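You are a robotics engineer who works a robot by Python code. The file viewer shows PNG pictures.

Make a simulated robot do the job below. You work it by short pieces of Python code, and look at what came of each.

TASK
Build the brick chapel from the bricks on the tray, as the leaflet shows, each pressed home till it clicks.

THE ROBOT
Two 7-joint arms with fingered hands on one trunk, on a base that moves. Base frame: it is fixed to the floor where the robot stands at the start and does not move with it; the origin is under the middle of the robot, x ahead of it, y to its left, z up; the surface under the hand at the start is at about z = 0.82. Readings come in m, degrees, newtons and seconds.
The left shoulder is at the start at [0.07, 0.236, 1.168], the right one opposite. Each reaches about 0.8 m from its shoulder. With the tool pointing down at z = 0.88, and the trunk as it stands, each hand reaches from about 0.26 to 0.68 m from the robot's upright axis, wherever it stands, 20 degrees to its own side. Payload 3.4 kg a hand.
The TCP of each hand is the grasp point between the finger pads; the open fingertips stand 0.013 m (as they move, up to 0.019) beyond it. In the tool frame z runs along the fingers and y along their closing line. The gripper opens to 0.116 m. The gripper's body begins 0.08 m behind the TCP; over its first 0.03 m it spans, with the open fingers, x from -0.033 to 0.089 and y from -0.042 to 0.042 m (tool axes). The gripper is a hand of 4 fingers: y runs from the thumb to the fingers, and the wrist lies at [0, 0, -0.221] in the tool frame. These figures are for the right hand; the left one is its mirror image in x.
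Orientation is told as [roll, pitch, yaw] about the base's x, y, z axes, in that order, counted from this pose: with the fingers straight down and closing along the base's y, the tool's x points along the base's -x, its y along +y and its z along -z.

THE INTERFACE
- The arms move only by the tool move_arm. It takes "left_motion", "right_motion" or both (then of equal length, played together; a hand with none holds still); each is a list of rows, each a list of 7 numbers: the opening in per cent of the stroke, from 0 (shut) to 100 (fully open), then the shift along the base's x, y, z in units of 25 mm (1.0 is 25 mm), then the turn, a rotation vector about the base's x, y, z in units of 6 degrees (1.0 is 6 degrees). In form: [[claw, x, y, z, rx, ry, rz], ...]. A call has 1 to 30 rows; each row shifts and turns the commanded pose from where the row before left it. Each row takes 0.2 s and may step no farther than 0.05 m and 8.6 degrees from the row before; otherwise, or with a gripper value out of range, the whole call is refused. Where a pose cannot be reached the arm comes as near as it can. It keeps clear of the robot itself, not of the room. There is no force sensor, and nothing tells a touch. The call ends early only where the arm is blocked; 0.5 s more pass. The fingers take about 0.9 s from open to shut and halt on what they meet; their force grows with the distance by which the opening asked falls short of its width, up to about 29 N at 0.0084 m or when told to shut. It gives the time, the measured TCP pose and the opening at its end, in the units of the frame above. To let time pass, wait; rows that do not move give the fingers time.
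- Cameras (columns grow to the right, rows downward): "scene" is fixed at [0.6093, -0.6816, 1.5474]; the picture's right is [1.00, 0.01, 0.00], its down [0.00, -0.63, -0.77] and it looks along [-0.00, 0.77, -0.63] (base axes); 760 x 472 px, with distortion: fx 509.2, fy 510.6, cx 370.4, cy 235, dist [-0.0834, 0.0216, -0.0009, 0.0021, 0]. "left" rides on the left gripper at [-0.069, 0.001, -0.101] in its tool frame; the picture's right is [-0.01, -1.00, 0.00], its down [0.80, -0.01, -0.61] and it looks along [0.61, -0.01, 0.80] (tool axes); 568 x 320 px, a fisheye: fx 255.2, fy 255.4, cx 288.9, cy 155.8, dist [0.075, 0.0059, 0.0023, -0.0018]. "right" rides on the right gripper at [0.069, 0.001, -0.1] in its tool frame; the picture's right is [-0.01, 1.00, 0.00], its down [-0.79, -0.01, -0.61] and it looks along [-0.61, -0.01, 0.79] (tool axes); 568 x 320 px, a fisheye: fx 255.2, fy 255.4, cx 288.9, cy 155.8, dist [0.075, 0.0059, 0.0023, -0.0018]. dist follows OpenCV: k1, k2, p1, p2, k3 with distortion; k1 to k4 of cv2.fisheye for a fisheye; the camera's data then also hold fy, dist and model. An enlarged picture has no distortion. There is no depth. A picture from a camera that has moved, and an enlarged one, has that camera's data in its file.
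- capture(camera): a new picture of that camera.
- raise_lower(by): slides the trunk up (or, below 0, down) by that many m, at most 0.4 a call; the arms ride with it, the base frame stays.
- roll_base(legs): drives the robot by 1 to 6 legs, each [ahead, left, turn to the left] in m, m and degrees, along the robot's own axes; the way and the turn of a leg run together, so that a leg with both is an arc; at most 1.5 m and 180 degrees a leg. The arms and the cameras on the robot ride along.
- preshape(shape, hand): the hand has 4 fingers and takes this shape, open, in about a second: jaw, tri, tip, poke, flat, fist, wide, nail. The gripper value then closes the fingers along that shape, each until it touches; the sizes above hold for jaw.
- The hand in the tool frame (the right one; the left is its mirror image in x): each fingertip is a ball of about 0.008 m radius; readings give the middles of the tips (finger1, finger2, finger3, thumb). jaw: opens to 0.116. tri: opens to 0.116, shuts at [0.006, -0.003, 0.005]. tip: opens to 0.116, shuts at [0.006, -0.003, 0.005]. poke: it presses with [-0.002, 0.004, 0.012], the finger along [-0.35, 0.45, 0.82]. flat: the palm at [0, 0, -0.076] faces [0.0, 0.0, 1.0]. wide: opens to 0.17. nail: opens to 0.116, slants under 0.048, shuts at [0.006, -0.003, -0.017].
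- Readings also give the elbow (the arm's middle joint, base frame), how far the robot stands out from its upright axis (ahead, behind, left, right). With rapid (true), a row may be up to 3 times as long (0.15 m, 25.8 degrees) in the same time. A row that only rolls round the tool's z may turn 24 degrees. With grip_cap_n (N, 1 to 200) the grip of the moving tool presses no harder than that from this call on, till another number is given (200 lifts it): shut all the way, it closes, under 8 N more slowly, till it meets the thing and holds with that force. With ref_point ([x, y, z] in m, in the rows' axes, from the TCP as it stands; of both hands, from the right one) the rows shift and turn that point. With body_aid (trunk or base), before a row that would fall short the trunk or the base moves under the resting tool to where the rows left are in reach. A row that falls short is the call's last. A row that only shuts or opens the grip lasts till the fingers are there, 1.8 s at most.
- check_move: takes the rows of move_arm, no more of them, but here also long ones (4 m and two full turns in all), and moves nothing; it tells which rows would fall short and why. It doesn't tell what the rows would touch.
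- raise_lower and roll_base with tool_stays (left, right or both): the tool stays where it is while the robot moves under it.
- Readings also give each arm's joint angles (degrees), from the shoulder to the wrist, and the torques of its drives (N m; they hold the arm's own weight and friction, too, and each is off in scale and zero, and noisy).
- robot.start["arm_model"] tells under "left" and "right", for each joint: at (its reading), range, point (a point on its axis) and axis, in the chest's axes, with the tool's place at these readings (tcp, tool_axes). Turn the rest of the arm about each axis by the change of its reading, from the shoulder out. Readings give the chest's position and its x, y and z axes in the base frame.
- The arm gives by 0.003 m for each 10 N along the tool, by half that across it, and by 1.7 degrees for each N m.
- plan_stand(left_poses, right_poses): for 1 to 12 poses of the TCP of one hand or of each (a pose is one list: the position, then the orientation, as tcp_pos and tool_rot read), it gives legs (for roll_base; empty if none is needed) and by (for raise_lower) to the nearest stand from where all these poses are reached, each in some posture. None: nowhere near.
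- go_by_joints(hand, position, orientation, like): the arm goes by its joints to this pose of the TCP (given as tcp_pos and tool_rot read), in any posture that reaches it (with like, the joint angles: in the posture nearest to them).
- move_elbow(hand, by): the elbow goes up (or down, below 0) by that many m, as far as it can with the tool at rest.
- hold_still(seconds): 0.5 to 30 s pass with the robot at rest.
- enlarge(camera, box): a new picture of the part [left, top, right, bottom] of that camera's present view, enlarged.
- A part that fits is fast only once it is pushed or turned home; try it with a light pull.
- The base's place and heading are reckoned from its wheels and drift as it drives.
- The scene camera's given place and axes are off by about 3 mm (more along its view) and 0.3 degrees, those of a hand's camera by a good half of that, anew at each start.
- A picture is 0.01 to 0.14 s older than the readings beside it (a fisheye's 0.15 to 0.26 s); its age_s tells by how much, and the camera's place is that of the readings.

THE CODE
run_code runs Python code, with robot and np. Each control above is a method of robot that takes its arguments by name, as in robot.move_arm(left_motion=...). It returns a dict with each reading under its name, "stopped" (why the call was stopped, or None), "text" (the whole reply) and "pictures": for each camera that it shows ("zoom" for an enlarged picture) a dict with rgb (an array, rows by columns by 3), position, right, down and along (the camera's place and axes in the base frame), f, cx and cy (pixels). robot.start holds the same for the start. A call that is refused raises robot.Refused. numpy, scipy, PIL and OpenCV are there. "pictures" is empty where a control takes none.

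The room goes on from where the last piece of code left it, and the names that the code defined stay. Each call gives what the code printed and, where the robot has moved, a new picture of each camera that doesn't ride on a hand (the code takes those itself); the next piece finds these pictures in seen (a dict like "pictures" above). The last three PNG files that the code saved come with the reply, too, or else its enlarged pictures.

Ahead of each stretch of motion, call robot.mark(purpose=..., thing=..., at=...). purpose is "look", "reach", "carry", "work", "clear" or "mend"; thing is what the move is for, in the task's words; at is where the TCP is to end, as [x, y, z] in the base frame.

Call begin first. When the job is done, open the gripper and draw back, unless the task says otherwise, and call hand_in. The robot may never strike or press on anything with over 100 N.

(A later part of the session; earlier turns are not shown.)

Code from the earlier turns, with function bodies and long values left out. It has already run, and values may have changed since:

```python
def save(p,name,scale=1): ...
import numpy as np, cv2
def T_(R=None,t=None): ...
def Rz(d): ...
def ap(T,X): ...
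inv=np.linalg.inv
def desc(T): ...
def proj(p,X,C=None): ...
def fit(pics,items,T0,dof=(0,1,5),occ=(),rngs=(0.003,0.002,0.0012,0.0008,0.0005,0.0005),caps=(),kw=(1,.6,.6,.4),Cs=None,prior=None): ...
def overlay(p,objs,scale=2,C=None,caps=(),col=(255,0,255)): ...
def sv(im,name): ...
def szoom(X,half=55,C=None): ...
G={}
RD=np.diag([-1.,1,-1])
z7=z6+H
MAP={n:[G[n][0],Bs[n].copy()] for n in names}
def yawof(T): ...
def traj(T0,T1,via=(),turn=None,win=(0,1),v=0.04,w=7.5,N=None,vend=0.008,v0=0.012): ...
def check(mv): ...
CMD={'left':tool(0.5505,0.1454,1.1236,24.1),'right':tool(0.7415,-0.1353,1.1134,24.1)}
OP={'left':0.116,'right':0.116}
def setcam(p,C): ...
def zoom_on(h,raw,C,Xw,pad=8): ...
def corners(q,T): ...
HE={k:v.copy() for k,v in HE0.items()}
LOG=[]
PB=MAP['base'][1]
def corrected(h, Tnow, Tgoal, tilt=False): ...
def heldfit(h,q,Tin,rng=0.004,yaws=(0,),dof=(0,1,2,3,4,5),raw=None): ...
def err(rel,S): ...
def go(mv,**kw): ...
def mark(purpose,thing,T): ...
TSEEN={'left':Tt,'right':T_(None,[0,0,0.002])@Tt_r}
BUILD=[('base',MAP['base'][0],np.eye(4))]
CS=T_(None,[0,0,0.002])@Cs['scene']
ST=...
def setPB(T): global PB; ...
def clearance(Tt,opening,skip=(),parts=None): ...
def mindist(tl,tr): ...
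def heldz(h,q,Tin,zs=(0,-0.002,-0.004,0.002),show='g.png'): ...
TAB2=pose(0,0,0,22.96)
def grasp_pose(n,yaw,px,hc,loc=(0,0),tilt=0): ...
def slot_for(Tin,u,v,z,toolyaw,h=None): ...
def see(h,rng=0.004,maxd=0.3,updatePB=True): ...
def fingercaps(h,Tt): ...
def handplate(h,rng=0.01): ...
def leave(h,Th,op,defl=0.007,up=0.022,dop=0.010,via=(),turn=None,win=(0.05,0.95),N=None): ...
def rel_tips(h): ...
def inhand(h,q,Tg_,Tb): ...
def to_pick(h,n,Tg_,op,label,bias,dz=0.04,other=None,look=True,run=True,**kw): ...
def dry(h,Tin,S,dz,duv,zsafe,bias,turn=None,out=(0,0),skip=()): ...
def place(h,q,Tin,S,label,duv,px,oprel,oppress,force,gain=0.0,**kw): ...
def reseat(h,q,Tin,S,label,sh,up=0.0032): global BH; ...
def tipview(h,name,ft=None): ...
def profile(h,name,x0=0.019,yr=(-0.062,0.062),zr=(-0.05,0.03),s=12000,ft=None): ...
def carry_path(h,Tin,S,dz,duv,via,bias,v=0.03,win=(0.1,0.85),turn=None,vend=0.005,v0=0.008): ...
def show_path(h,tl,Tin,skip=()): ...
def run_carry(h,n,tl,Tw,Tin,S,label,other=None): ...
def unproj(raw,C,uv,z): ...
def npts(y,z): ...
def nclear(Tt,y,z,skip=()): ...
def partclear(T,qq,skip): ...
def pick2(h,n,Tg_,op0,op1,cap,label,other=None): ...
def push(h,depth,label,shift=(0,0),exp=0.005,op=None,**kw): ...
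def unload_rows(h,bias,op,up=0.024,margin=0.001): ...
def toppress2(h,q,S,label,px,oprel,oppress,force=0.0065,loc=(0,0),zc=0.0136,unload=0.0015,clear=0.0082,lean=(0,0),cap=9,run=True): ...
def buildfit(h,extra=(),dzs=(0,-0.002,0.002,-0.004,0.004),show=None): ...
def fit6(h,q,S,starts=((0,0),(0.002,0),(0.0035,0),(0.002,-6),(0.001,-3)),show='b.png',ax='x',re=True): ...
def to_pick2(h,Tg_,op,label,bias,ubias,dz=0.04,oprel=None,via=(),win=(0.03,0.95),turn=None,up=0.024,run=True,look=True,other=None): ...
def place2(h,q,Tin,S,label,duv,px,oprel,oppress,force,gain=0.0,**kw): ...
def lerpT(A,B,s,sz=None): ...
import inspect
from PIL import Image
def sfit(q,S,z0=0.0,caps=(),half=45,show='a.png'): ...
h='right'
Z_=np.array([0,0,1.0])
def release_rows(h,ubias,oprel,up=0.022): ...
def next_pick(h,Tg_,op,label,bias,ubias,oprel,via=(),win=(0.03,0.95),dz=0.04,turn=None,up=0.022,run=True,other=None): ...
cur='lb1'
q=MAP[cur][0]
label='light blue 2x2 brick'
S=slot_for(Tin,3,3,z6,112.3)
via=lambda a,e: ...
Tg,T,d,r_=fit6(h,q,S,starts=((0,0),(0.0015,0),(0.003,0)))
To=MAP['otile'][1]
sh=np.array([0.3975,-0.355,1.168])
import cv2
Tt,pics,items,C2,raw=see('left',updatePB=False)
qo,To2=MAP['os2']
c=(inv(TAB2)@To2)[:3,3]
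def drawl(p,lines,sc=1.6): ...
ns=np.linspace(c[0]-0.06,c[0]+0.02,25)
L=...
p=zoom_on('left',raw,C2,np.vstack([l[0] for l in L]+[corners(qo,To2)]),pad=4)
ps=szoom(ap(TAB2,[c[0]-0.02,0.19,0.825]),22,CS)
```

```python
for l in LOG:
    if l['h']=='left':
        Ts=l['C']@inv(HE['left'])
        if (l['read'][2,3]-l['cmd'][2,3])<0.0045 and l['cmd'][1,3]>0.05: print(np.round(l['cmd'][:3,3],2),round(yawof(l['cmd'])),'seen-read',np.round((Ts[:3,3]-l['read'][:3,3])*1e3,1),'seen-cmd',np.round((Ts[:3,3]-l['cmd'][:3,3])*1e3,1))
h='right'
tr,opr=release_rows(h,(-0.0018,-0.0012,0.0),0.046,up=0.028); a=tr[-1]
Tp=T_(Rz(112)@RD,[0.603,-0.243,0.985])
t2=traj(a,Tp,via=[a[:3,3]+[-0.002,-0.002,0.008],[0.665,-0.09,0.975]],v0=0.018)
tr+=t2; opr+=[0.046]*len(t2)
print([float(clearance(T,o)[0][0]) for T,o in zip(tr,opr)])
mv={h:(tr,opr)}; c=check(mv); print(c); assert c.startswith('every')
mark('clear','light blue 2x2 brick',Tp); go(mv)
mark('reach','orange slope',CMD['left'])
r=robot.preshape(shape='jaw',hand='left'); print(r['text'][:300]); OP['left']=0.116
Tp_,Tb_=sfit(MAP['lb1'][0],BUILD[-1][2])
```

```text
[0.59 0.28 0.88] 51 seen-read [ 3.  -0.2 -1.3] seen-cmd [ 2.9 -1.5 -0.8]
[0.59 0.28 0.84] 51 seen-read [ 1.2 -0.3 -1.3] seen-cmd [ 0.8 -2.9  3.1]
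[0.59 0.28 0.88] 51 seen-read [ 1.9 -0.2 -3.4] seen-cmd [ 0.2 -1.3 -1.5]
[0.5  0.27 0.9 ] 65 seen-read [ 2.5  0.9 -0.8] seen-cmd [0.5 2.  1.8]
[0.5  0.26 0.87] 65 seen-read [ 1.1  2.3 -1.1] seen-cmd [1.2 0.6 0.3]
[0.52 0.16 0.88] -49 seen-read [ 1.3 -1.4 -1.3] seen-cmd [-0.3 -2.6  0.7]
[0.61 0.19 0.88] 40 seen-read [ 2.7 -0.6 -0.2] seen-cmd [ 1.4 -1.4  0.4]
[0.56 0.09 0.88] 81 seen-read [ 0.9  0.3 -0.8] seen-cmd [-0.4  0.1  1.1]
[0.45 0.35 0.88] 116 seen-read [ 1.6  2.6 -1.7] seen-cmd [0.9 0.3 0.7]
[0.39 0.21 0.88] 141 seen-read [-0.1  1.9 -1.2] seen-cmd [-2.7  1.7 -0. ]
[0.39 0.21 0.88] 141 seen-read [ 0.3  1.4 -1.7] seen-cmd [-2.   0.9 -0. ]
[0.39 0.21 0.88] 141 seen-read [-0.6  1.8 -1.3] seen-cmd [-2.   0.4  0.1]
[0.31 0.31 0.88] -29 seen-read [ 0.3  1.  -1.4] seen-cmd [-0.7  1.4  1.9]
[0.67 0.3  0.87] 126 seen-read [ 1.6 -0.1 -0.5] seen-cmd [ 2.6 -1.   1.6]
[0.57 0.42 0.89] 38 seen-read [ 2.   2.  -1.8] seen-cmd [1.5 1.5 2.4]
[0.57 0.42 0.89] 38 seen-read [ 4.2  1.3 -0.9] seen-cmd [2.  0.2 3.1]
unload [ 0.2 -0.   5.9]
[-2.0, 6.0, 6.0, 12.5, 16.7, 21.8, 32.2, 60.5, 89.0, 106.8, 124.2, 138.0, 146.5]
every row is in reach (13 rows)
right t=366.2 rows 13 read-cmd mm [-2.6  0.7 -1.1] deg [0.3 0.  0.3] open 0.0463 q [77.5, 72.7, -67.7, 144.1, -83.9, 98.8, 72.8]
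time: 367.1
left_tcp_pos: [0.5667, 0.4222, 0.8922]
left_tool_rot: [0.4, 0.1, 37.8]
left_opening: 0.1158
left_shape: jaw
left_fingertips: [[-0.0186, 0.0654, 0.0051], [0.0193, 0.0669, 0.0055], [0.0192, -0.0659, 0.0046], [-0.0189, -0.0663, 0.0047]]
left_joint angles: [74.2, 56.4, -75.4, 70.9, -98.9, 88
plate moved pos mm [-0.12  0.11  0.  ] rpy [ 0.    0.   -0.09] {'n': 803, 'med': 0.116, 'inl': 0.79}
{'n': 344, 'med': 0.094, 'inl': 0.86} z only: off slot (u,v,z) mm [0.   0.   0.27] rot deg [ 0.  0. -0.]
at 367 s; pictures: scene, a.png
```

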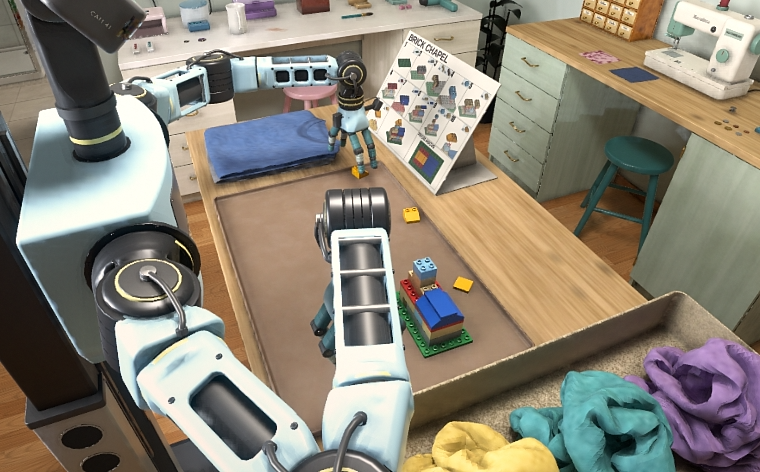

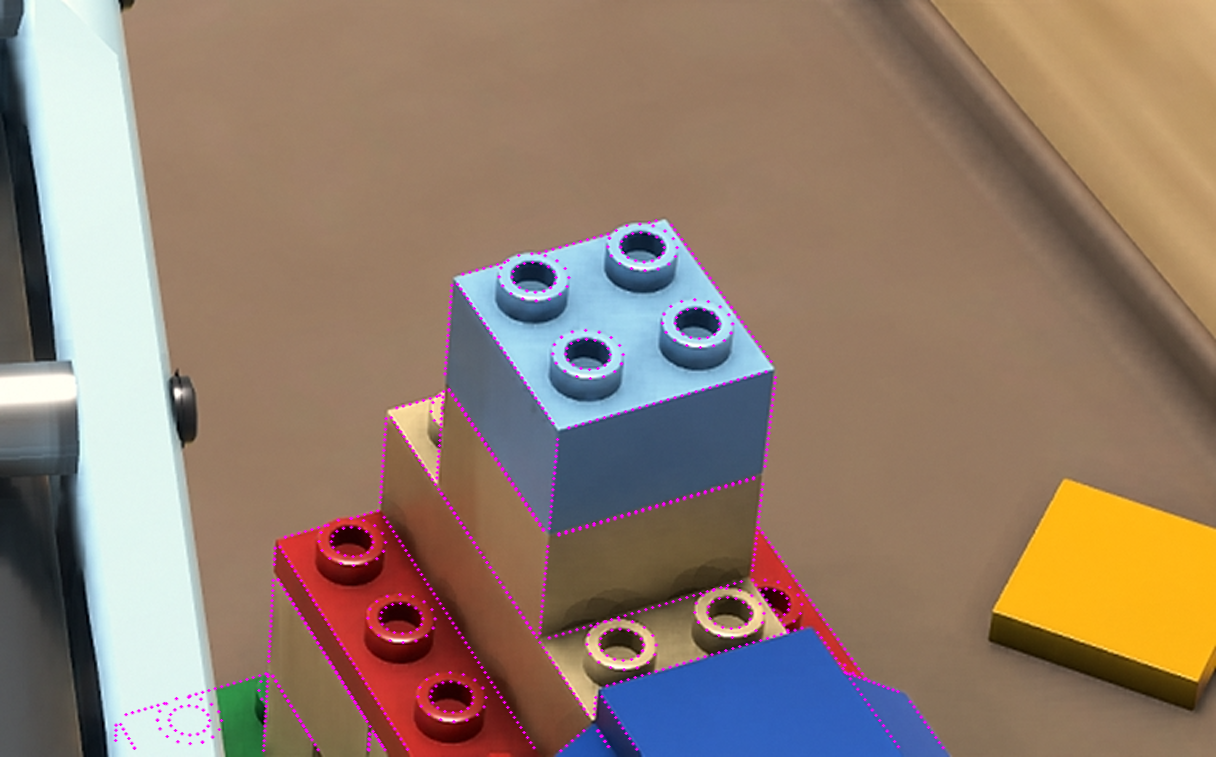

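```python
h='left'; cur='os2'; q=MAP[cur][0]; label='orange slope'
Tt,pics,items,C2,raw=see('left',updatePB=False)
Tg_=grasp_pose('os2',37.7,-0.019,0.0175,loc=(-0.002,0.0088))   # part x points to the rim: hand 2 mm away from it
print('t of rim-side tip',ap(inv(TAB2)@Tg_,[-0.019,0.028,0.005]),ap(inv(TAB2)@Tg_,[-0.019,-0.028,0.005]))
Tc=corrected(h,TSEEN[h],T_(None,[0,0,0.020])@Tg_)
tl=[lerpT(CMD[h],Tc,s,sz) for s,sz in ((0.3,0.1),(0.65,0.35),(0.9,0.7),(1,1))]; ops=[0.094,0.070,0.05,0.040]
mv={h:(tl,ops)}; c=check(mv); print(c); assert c.startswith('every')
mark('reach',label,Tc); go(mv)
Tt,pics,items,C2,raw=see('left',updatePB=False); save(raw,'r.png',2)
print(ST['left_fingertips'],desc(inv(Tg_)@TSEEN[h]))
pz=szoom(ap(MAP[cur][1],[0,0,0.02]),28,CS); save(pz,'a.png',1.4)
```

```text
seen ['os2'] med px 0.24 tcp-cmd mm [2.39 0.   3.04] rot [-0.01  0.11  0.09] 
t of rim-side tip [0.6989 0.197  0.8395] [0.7132 0.1428 0.8395]
every row is in reach (4 rows)
left t=368.4 rows 4 read-cmd mm [-0.9 -0.6  2.7] deg [0.3 0.3 0.2] open 0.0455 q [71.4, 55.8, -76.1, 70.5, -99.5, 85.1, -62.4]
seen ['os2'] med px 0.37 tcp-cmd mm [ 3.11 -0.16  1.79] rot [-0.17  0.26  0.11] 
[[-0.018, 0.0322, 0.0054], [0.0189, 0.0311, 0.0046], [0.0194, -0.0329, 0.0049], [-0.0185, -0.0319, 0.005]] pos mm [ -0.47  -0.57 -18.75] rpy [-0.02  0.31 -0.02]
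at 368 s; pictures: scene, r.png, a.png
```

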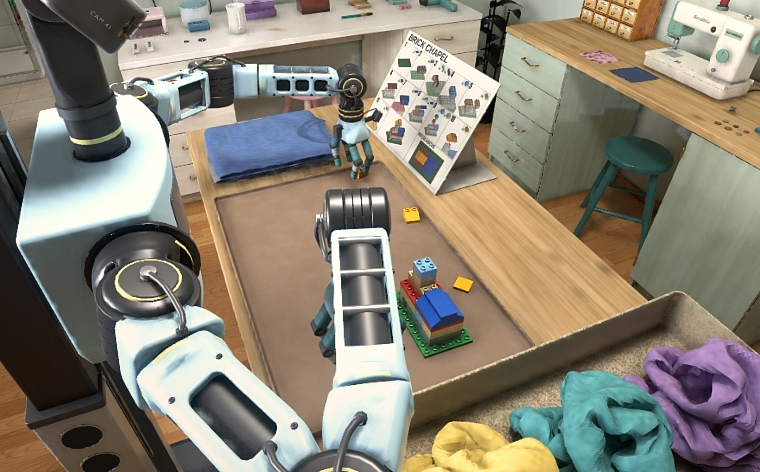

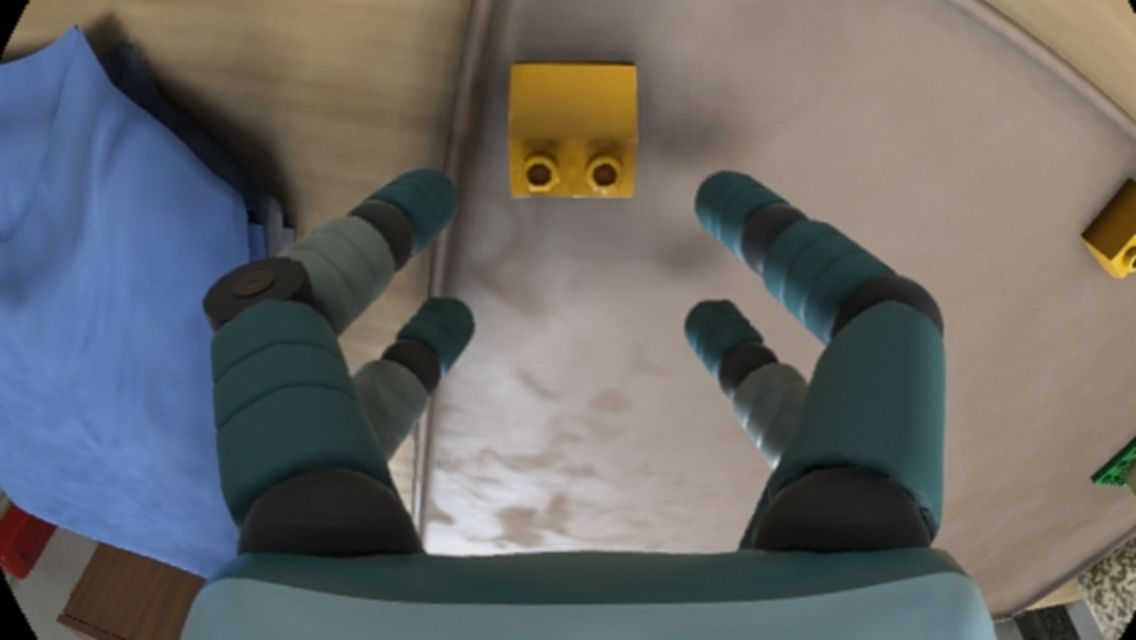

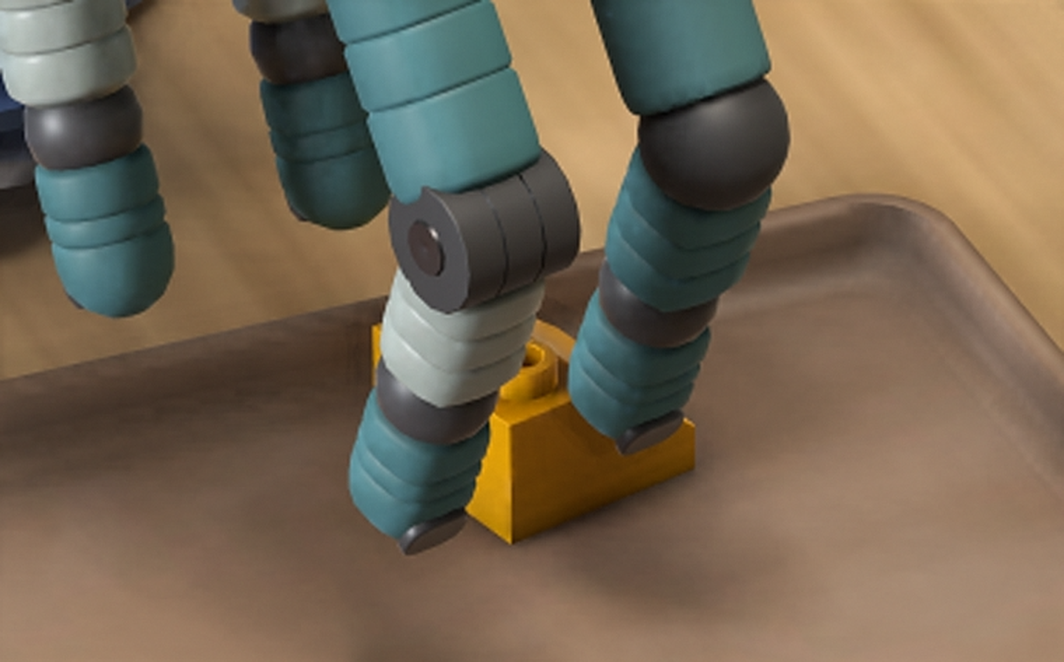

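```python
r=robot.capture(camera='left'); print({k:v for k,v in r.items() if k.startswith('left_') or k=='time'})
Tt,pics,items,C2,raw=see('left',updatePB=False); save(raw,'r.png',2)
print(desc(inv(Tg_)@TSEEN[h]))
sv(overlay(pics[0],[(q,C2 is not None and (CMD[h]@HE[h]@inv(C2)@MAP[cur][1]))],1.3),'a.png')
```

```text
{}
seen ['os2'] med px 0.41 tcp-cmd mm [ 3.11 -0.16  1.81] rot [-0.16  0.24  0.11] 
pos mm [ -0.46  -0.57 -18.76] rpy [-0.02  0.29 -0.02]
at 368 s; pictures: r.png, a.png
```

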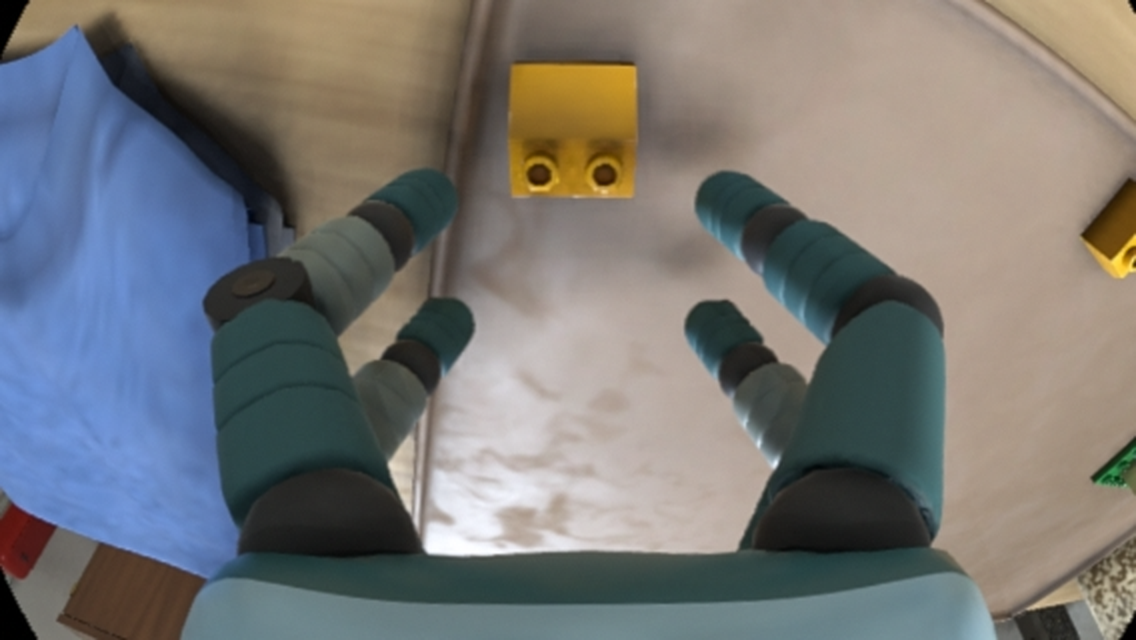

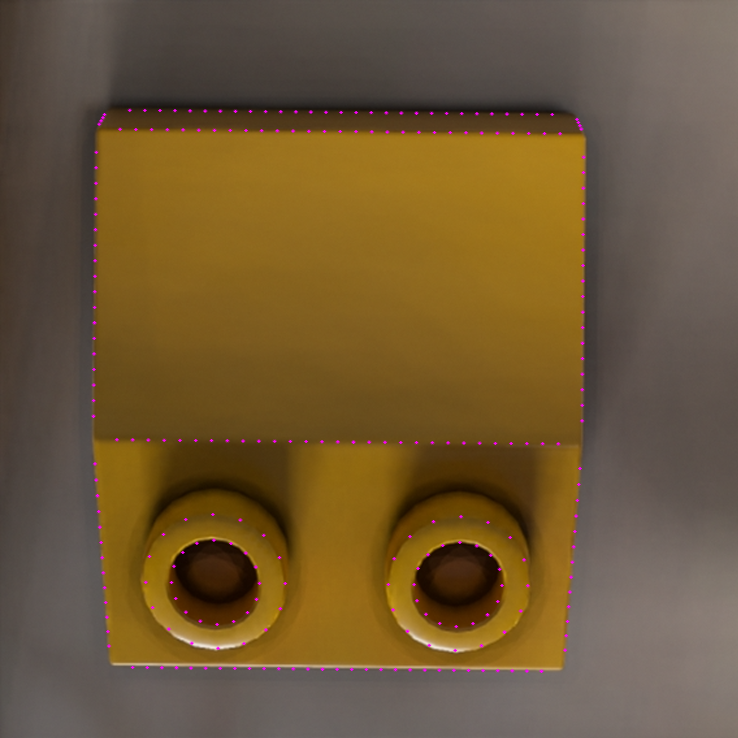

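```python
Tg_=grasp_pose('os2',37.7,-0.019,0.0175,loc=(-0.0015,0.0085))
Tc=corrected(h,TSEEN[h],Tg_)
tl=[lerpT(CMD[h],Tc,s,sz) for s,sz in ((0.6,0.25),(1,0.55),(1,0.8),(1,0.95),(1,1),(1,1))]; ops=[0.036,0.036,0.036,0.032,0.027,0.012]
mv={h:(tl,ops)}; c=check(mv); print(c); assert c.startswith('every')
mark('reach',label,Tc); go(mv,grip_cap_n=6)
Tin,info=inhand(h,q,Tg_,MAP[cur][1])
pz=szoom(ap(MAP[cur][1],[0,0,0.02]),28,CS); save(pz,'a.png',1.4)
```

```text
every row is in reach (6 rows)
left t=370.7 rows 6 read-cmd mm [-0.5 -1.6  3.3] deg [0.3 0.2 0.2] open 0.0261 q [69.6, 55.3, -76.5, 69.4, -99.8, 82.8, -62.9]
[[-0.0187, 0.0211, 0.0052], [0.0191, 0.0115, 0.0021], [0.0188, -0.013, 0.0022], [-0.0187, -0.0214, 0.0038]] [11.76, 2.85, 5.11, 0.86, 0.02, -0.11, -0.11]
in hand pos mm [ 28.11  -0.01 -23.04] rpy [-0.89  0.21 90.27] {'n': 226, 'med': 0.051, 'inl': 0.96}
at 371 s; pictures: scene, g.png, a.png
```

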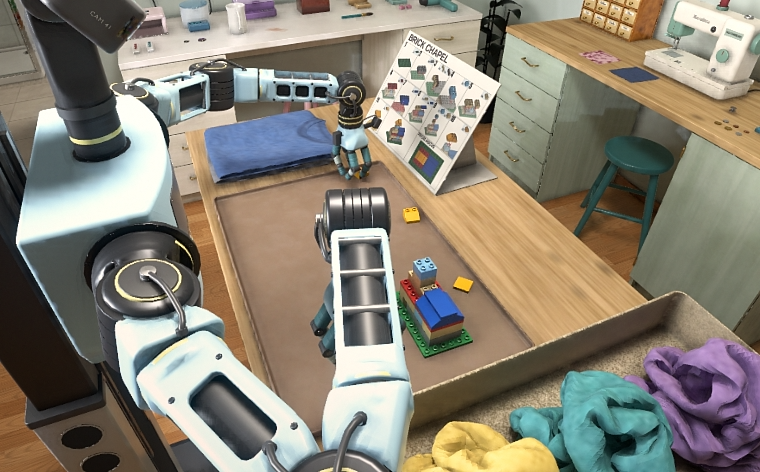

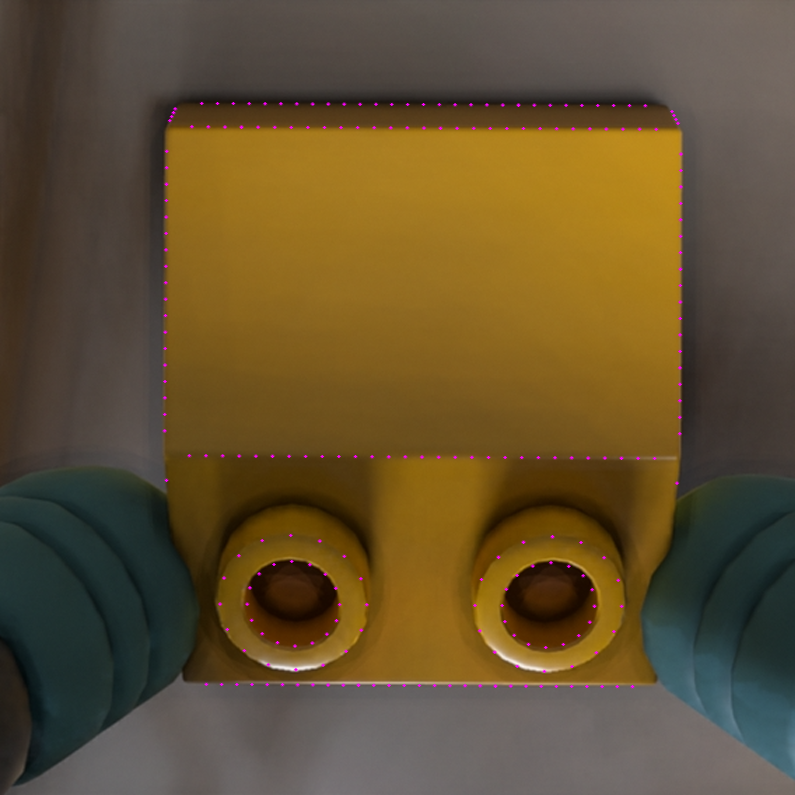

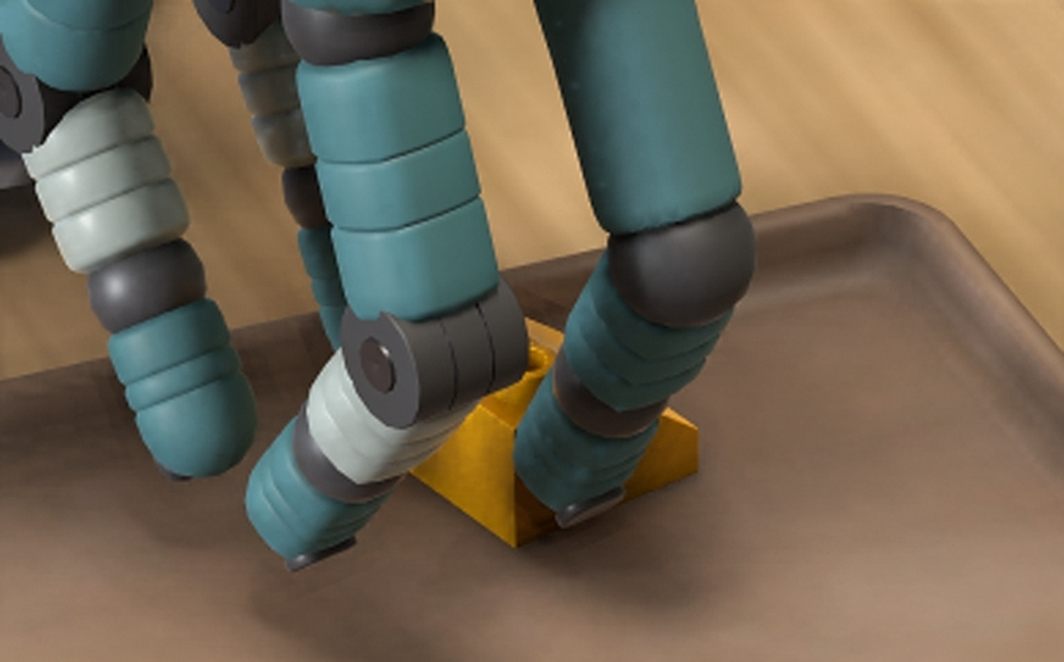

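```python
A=CMD[h]; Tt_=-TAB2[:3,1]
tl=[T_(None,z_*Z_+s_*Tt_)@A for z_,s_ in ((0.002,0.0),(0.006,0.001),(0.012,0.003),(0.018,0.006))]
mark('carry',label,tl[-1]); go({h:(tl,OP[h])})
Tin,info=heldz(h,q,Tin); print(ST['left_fingertips'])
S=slot_for(Tin,2,3,z7,112.3); print(desc(S))
via=lambda a,e:[a+0.03*Z_+0.03*Tt_, np.r_[(0.5*a+0.5*e)[:2],e[2]+0.005], np.r_[(0.12*a+0.88*e)[:2],e[2]+0.02], e+0.012*Z_]
tl,Tw=carry_path(h,Tin,S,0.0075,(0,0),via,(0.001,-0.0012,0.0008),v=0.032,win=(0.08,0.9))
show_path(h,tl,Tin,skip=(cur,))
pc=[partclear(T_(None,[0.001,-0.0012,0])@T@Tin,q,(cur,)) for T in tl]; print(pc)
```

```text
left t=372.0 rows 4 read-cmd mm [-1.1 -0.9  2.8] deg [0.3 0.2 0.2] open 0.0249 q [71.1, 55.9, -76.0, 71.4, -99.7, 85.1, -61.6]
in hand pos mm [ 28.03   0.01 -24.07] rpy [-1.68 -0.29 90.42] {'n': 225, 'med': 0.093, 'inl': 0.9}
[[-0.019, 0.021, 0.0031], [0.0191, 0.0115, 0.0021], [0.0188, -0.013, 0.0022], [-0.0195, -0.0217, 0.0052]]
pos mm [-48.    0.  108.8] rpy [  0.   0. -90.]
every row is in reach (18 rows) 0.238
[0.5723 0.4053 0.8715] 37.6 uvz [-25.7   6.6  25.5] [(139.8, 'os1')]
[0.5804 0.3836 0.8877] 37.9 uvz [-24.2   6.5  41.7] [(128.1, 'os1')]
[0.5895 0.3564 0.9011] 41.4 uvz [-22.6   6.4  55. ] [(116.7, 'os1')]
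[0.5985 0.3286 0.913 ] 46.1 uvz [-20.9   6.2  66.9] [(106.3, 'os1')]
[0.6076 0.3005 0.9242] 51.6 uvz [-19.2   6.   78.2] [(98.0, 'os1')]
[0.6166 0.2722 0.935 ] 57.7 uvz [-17.5   5.8  88.9] [(94.2, 'os1')]
[0.6258 0.2436 0.9448] 64.4 uvz [-15.8   5.5  98.7] [(97.3, 'os1')]
[0.6352 0.2147 0.9535] 71.3 uvz [-14.    5.2 107.4] [(104.2, 'os1')]
[0.6446 0.1855 0.961 ] 78.4 uvz [-12.2   4.9 114.9] [(112.4, 'os1')]
[0.6543 0.156  0.9671] 85.3 uvz [-10.4   4.6 121. ] [(125.3, 'os1')]
[0.664  0.1263 0.9718] 91.9 uvz [ -8.6   4.3 125.7] [(115.2, 'lb1')]
[0.6739 0.0965 0.9748] 98.1 uvz [ -6.6   3.9 128.7] [(88.0, 'lb1')]
[0.6839 0.0666 0.9771] 103.5 uvz [ -4.7   3.7 131. ] [(61.7, 'lb1')]
[0.6938 0.0366 0.9786] 108.1 uvz [ -2.8   3.4 132.5] [(40.1, 'lb1')]
[0.7038 0.0067 0.9788] 111.6 uvz [ -0.8   3.2 132.7] [(31.0, 'lb1')]
[ 0.7119 -0.0179  0.9758] 111.7 uvz [  0.8   3.  129.7] [(28.0, 'lb1')]
[ 0.717  -0.0331  0.9698] 111.7 uvz [  1.8   3.  123.7] [(22.0, 'lb1')]
[ 0.7174 -0.0345  0.9616] 111.7 uvz [  1.9   3.  115.5] [(13.8, 'lb1')]
[(169.3, 'os1'), (148.2, 'os1'), (125.3, 'os1'), (105.5, 'os1'), (91.1, 'os1'), (83.9, 'os1'), (83.6, 'os1'), (89.8, 'os1'), (97.0, 'os1'), (106.9, 'os1'), (121.6, 'os1'), (115.9, 'tan4'), (90.3, 'lb1'), (61.2, 'lb1'), (33.6, 'lb1'), (16.4, 'lb1'), (10.4, 'lb1'), (2.2, 'lb1')]
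at 372 s; pictures: scene, g.png
```

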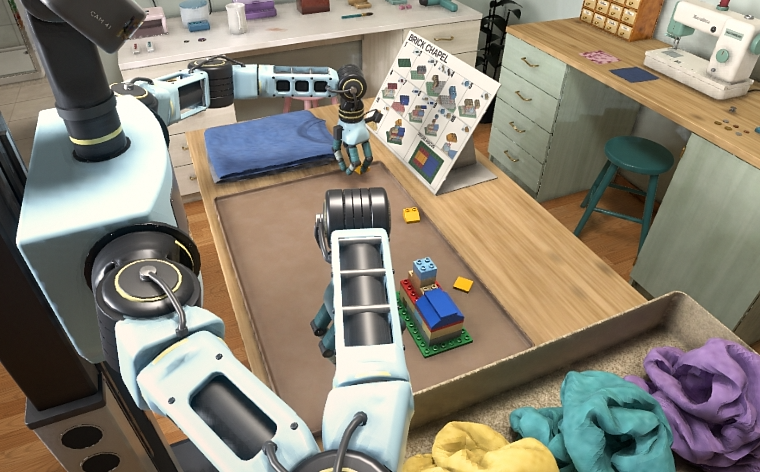

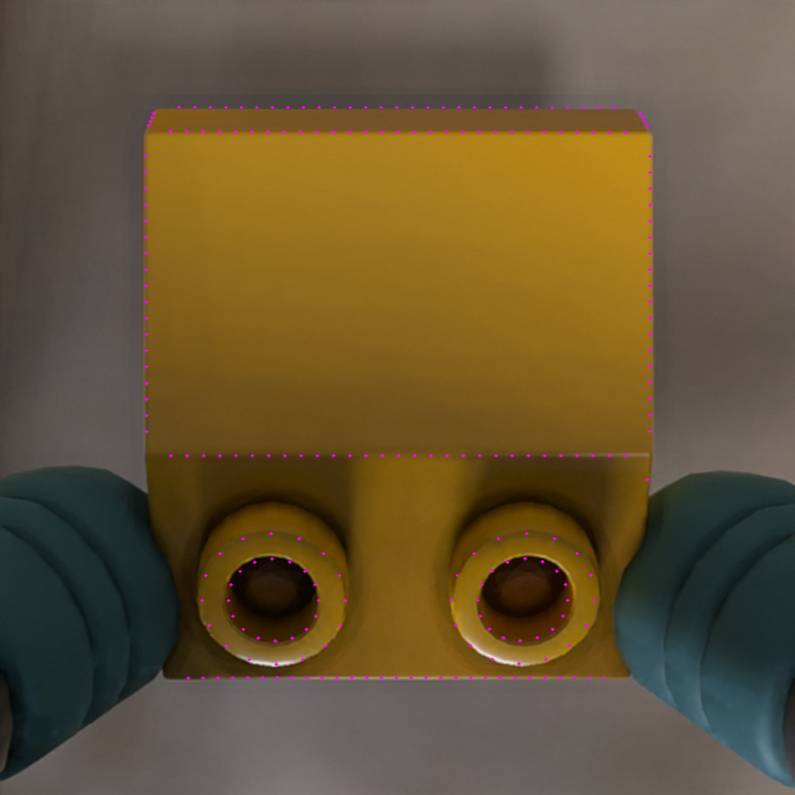

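```python
raw0=robot.capture(camera=h)['pictures'][h]
r=robot.hold_still(seconds=1.0); print(r['left_fingertips'],r['left_opening'])
raw1=robot.capture(camera=h)['pictures'][h]
for rw in (raw0,raw1):
    for k in range(2):
        T,info,p=heldfit(h,q,T_(None,[0,0,-0.0005*k])@Tin,rng=0.0012,raw=rw); print(desc(inv(T_(RD))@T),info)
a=raw0['rgb'][40:140,230:350].astype(float); b=raw1['rgb'][40:140,230:350].astype(float)
print(cv2.phaseCorrelate(a[...,0]-a[...,2],b[...,0]-b[...,2]))
```

```text
[[-0.019, 0.021, 0.0031], [0.0191, 0.0115, 0.0021], [0.0188, -0.013, 0.0022], [-0.0195, -0.0217, 0.0052]] 0.0249
pos mm [ 27.99   0.05 -23.67] rpy [-0.87 -0.46 90.19] {'n': 224, 'med': 0.06, 'inl': 0.87}
pos mm [ 28.03   0.06 -24.22] rpy [-1.83 -0.39 90.38] {'n': 221, 'med': 0.07, 'inl': 0.87}
pos mm [ 27.99   0.06 -23.65] rpy [-0.83 -0.52 90.14] {'n': 224, 'med': 0.062, 'inl': 0.88}
pos mm [ 28.03   0.06 -24.23] rpy [-1.84 -0.4  90.39] {'n': 221, 'med': 0.07, 'inl': 0.88}
((-0.03302761032542634, -0.0010873283303567405), 1.0391721839164358)
at 373 s; pictures: scene, 1676_zoom.png, 1677_zoom.png, 1678_zoom.png
```

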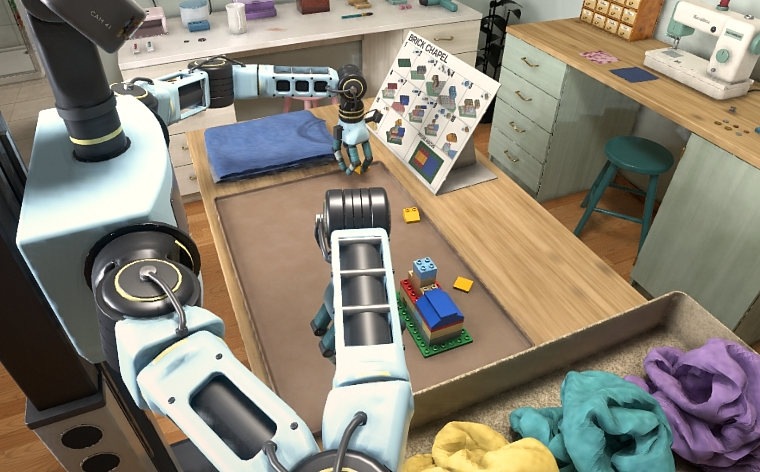

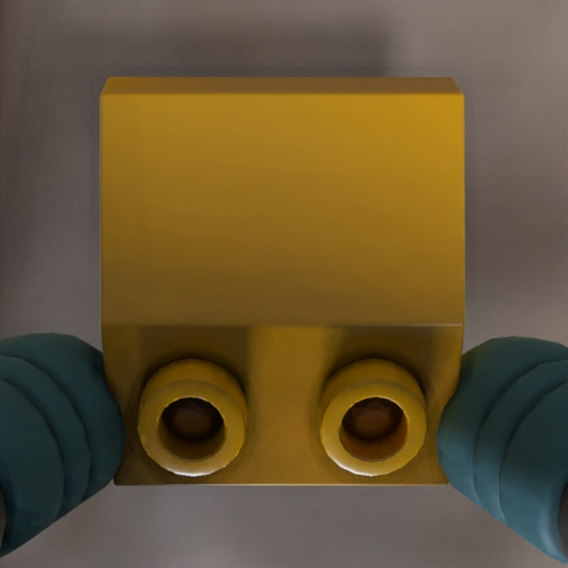

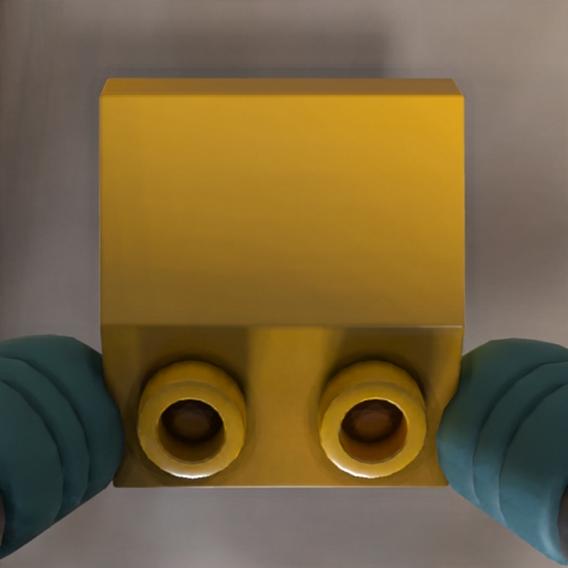

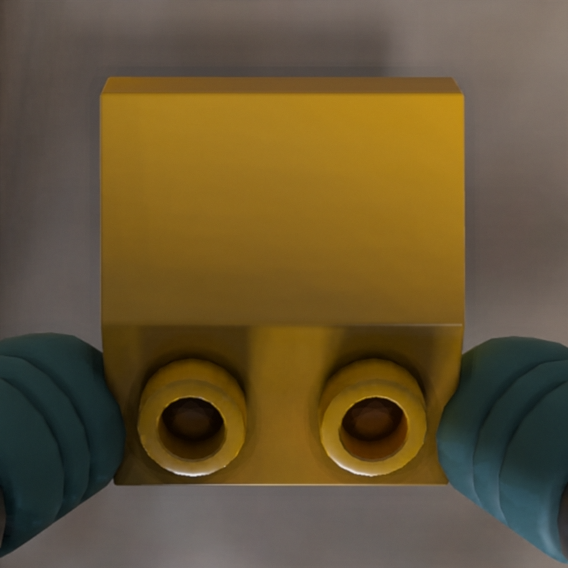

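```python
Tin,info,p=heldfit(h,q,Tin,rng=0.0012,raw=raw1)
via=lambda a,e:[a+0.012*Z_+0.04*Tt_, np.r_[(0.55*a+0.45*e)[:2],a[2]+0.05], np.r_[(0.16*a+0.84*e)[:2],e[2]+0.016], e+0.012*Z_]
tl,Tw=carry_path(h,Tin,S,0.008,(0,0),via,(0.001,-0.0012,0.0008),v=0.030,win=(0.08,0.9))
pc=[partclear(T_(None,[0.001,-0.0012,0])@T@Tin,q,(cur,)) for T in tl]; print(pc)
print([float(clearance(T,0.012,skip=(cur,))[0][0]) for T in tl],mindist(tl,[CMD['right']]))
if min(a for a,b in pc[:-1])>8:
    if cur not in G: G[cur]=[q,MAP[cur][1]]
    Tg,Tin,rel=run_carry(h,cur,tl,Tw,Tin,S,label)
```

```text
[(166.1, 'os1'), (141.4, 'os1'), (116.3, 'os1'), (93.2, 'os1'), (72.9, 'os1'), (57.3, 'os1'), (49.3, 'os1'), (52.7, 'os1'), (59.9, 'os1'), (71.3, 'os1'), (89.3, 'os1'), (111.1, 'os1'), (99.8, 'tan4'), (80.2, 'tan4'), (56.4, 'lb1'), (31.6, 'lb1'), (15.2, 'lb1'), (10.7, 'lb1'), (2.8, 'lb1')]
[134.2, 114.7, 97.5, 84.4, 72.2, 64.4, 63.5, 68.2, 76.0, 90.7, 110.2, 93.5, 73.2, 50.6, 33.3, 28.0, 26.2, 21.7, 13.9] 0.238
left t=377.9 rows 19 read-cmd mm [-1.  -0.3  3.8] deg [-0.1 -0.1 -0.2] open 0.0248 q [82.7, -4.0, -75.3, 63.3, -103.6, 100.0, 62.8]
build {'n': 1717, 'med': 0.064, 'inl': 0.9} tcp-cmd mm [ 1.4  -1.84  1.78] rot [ 0.07 -0.19 -0.16]
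held {'n': 226, 'med': 0.094, 'inl': 0.93} in hand pos mm [ 28.11   0.38 -23.83] rpy [-1.17  0.25 89.98]
off slot (u,v,z) mm [ 0.62 -0.04  8.8 ] rot deg [ 0.46  1.16 -0.32]
[13.55, -0.62, 4.8, 1.59, -0.03, -0.02, -0.09] [[-0.0196, 0.0223, 0.0053], [0.0191, 0.0115, 0.0021], [0.0188, -0.013, 0.0022], [-0.0182, -0.0213, 0.0041]]
at 378 s; pictures: scene, a.png
```

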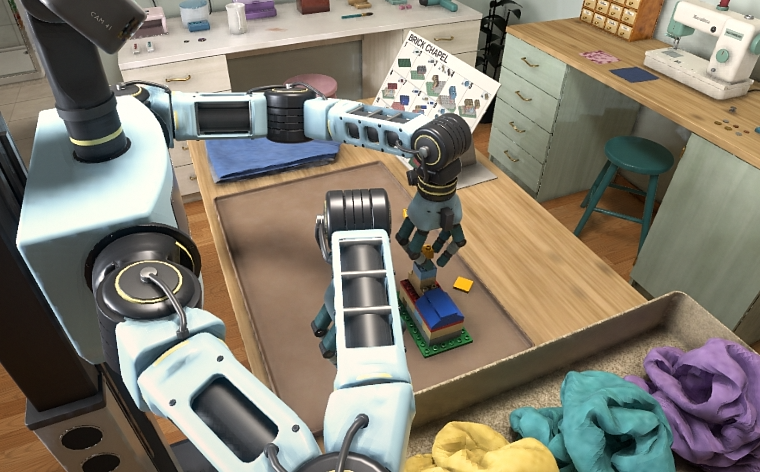

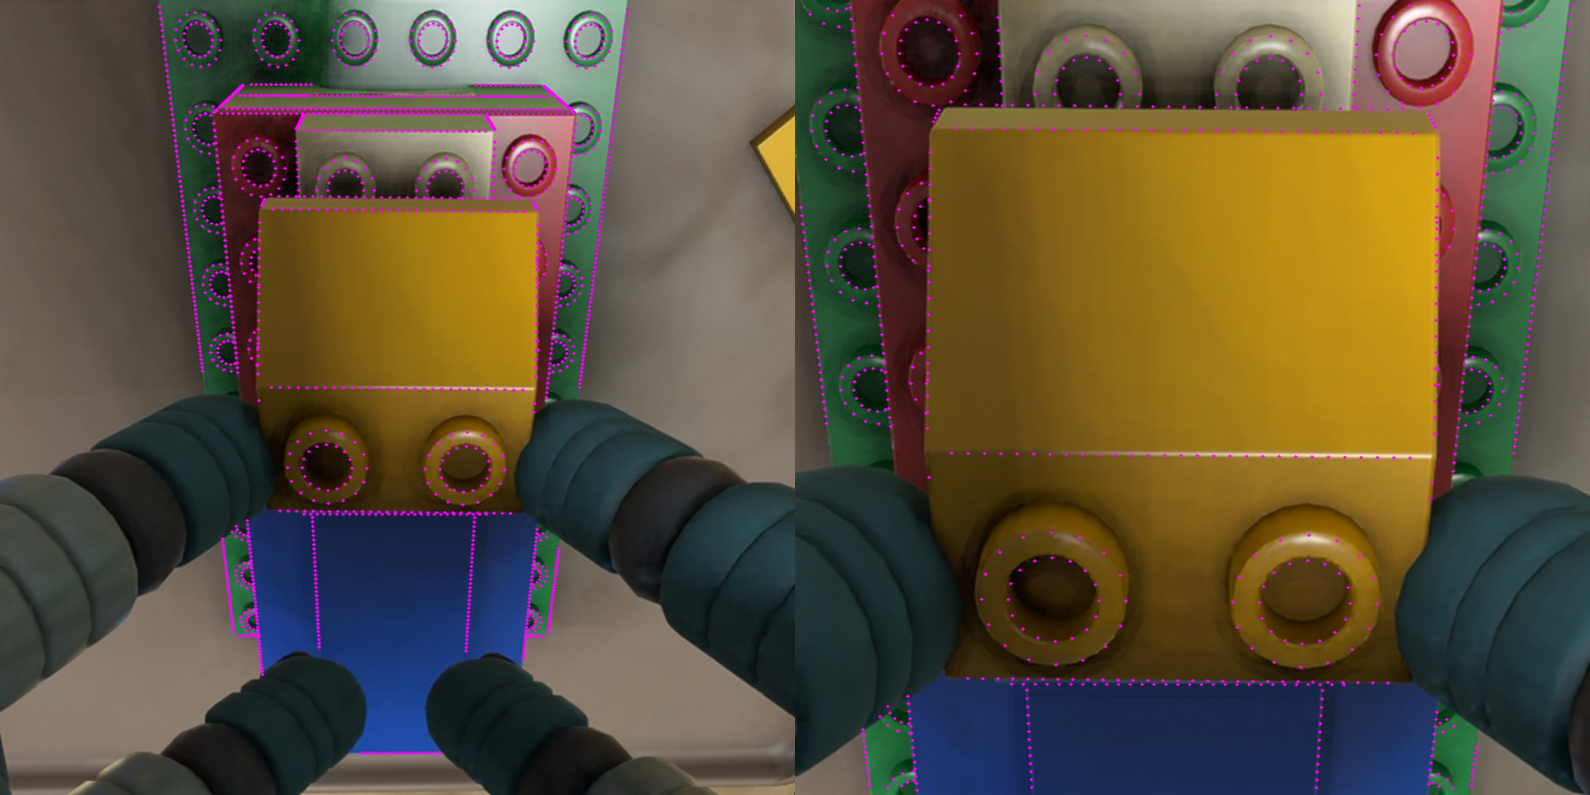

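```python
def srel(q,S,T0,h,ref=('lb1','tan22'),half=26,show='a.png',dof=(0,1)):
    # scene camera: place of the held part relative to the top of the tower, height and lean as given in T0 (plate frame)
    p=szoom(ap(PB@S,[0,0,0.0]),half,CS); setcam(p,CS); caps=fingercaps(h,TSEEN[h])
    its=[(qq,S_) for n,qq,S_ in BUILD if n in ref]; oth=[(qq,PB@S_) for n,qq,S_ in BUILD if n not in ref]
    Tp_,i1=fit([p],its,PB,dof=(0,1),occ=[(q,PB@T0)]+oth,caps=caps,rngs=(0.0012,0.001,0.0007,0.0005,0.0005)); print('tower',desc(inv(PB)@Tp_),i1)
    T,i=fit([p],[(q,np.eye(4))],Tp_@T0,dof=dof,occ=[(a,Tp_@b) for a,b in its],caps=caps,rngs=(0.0015,0.001,0.0007,0.0005,0.0005)); print(i,end=' scene: ')
    d,r_=err(inv(Tp_)@T,S)
    if show: sv(overlay(p,[(q,T)]+[(a,Tp_@b) for a,b in its],1.6,caps=caps),show)
    return d,r_
d2,r2=srel(q,S,rel,h)
```

```text
tower pos mm [-0.52  0.38  0.  ] rpy [0. 0. 0.] {'n': 172, 'med': 0.111, 'inl': 0.73}
{'n': 72, 'med': 0.185, 'inl': 0.54} scene: off slot (u,v,z) mm [ 1.11 -1.21  8.78] rot deg [ 0.46  1.16 -0.32]
at 378 s; pictures: a.png
```

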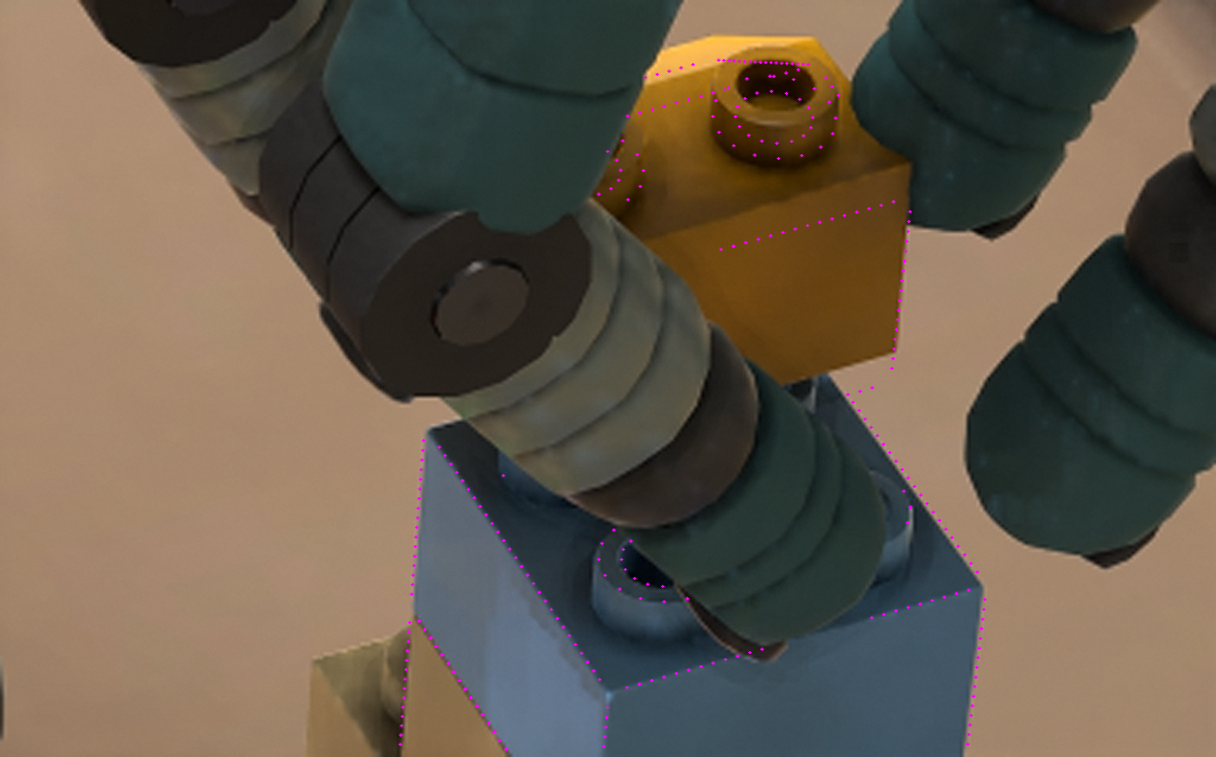

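```python
def srel(q,S,T0,h,ref=('lb1','tan22'),half=26,show='a.png',dof=(0,1),rng=0.004):
    p=szoom(ap(PB@S,[0,0,0.0]),half,CS); setcam(p,CS); caps=fingercaps(h,TSEEN[h])
    its=[(qq,S_) for n,qq,S_ in BUILD if n in ref]; oth=[(qq,PB@S_) for n,qq,S_ in BUILD if n not in ref]
    Tp_,i1=fit([p],its,PB,dof=(0,1),occ=[(q,PB@T0)]+oth,caps=caps,rngs=(0.0012,0.001,0.0007,0.0005,0.0005)); print('tower',desc(inv(PB)@Tp_),i1)
    res=[]
    for du in np.arange(-rng,rng+1e-9,0.002):
        for dv in np.arange(-rng,rng+1e-9,0.002):
            try: T,i=fit([p],[(q,np.eye(4))],Tp_@T_(None,[du,dv,0])@T0,dof=dof,occ=[(a,Tp_@b) for a,b in its],caps=caps,rngs=(0.0012,0.0007,0.0005,0.0004))
            except Exception: continue
            res.append((i['n']*i['inl'],T,i))
    _,T,i=max(res,key=lambda a:a[0]); print(i,end=' scene: ')
    d,r_=err(inv(Tp_)@T,S)
    if show: sv(overlay(p,[(q,T)]+[(a,Tp_@b) for a,b in its],1.6,caps=caps),show)
    return d,r_
d2,r2=srel(q,S,rel,h)
ray=inv(PB)[:3,:3]@(ap(PB@S,[0,0,0.01])-CS[:3,3]); print(ray/abs(ray[2]))
print(desc(TSEEN[h]),ST['left_tcp_pos'],desc(CMD[h]))
```

```text
tower pos mm [-0.52  0.38  0.  ] rpy [0. 0. 0.] {'n': 172, 'med': 0.112, 'inl': 0.72}
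{'n': 108, 'med': 0.176, 'inl': 0.69} scene: off slot (u,v,z) mm [-1.65  0.4   8.81] rot deg [ 0.46  1.16 -0.32]
[-0.982  0.561 -1.   ]
pos mm [718.97 -36.21 963.43] rpy [-179.8    -0.01  -68.21] [0.7166, -0.0347, 0.9655] pos mm [717.58 -34.37 961.66] rpy [-180.      0.    -68.05]
at 378 s; pictures: a.png
```

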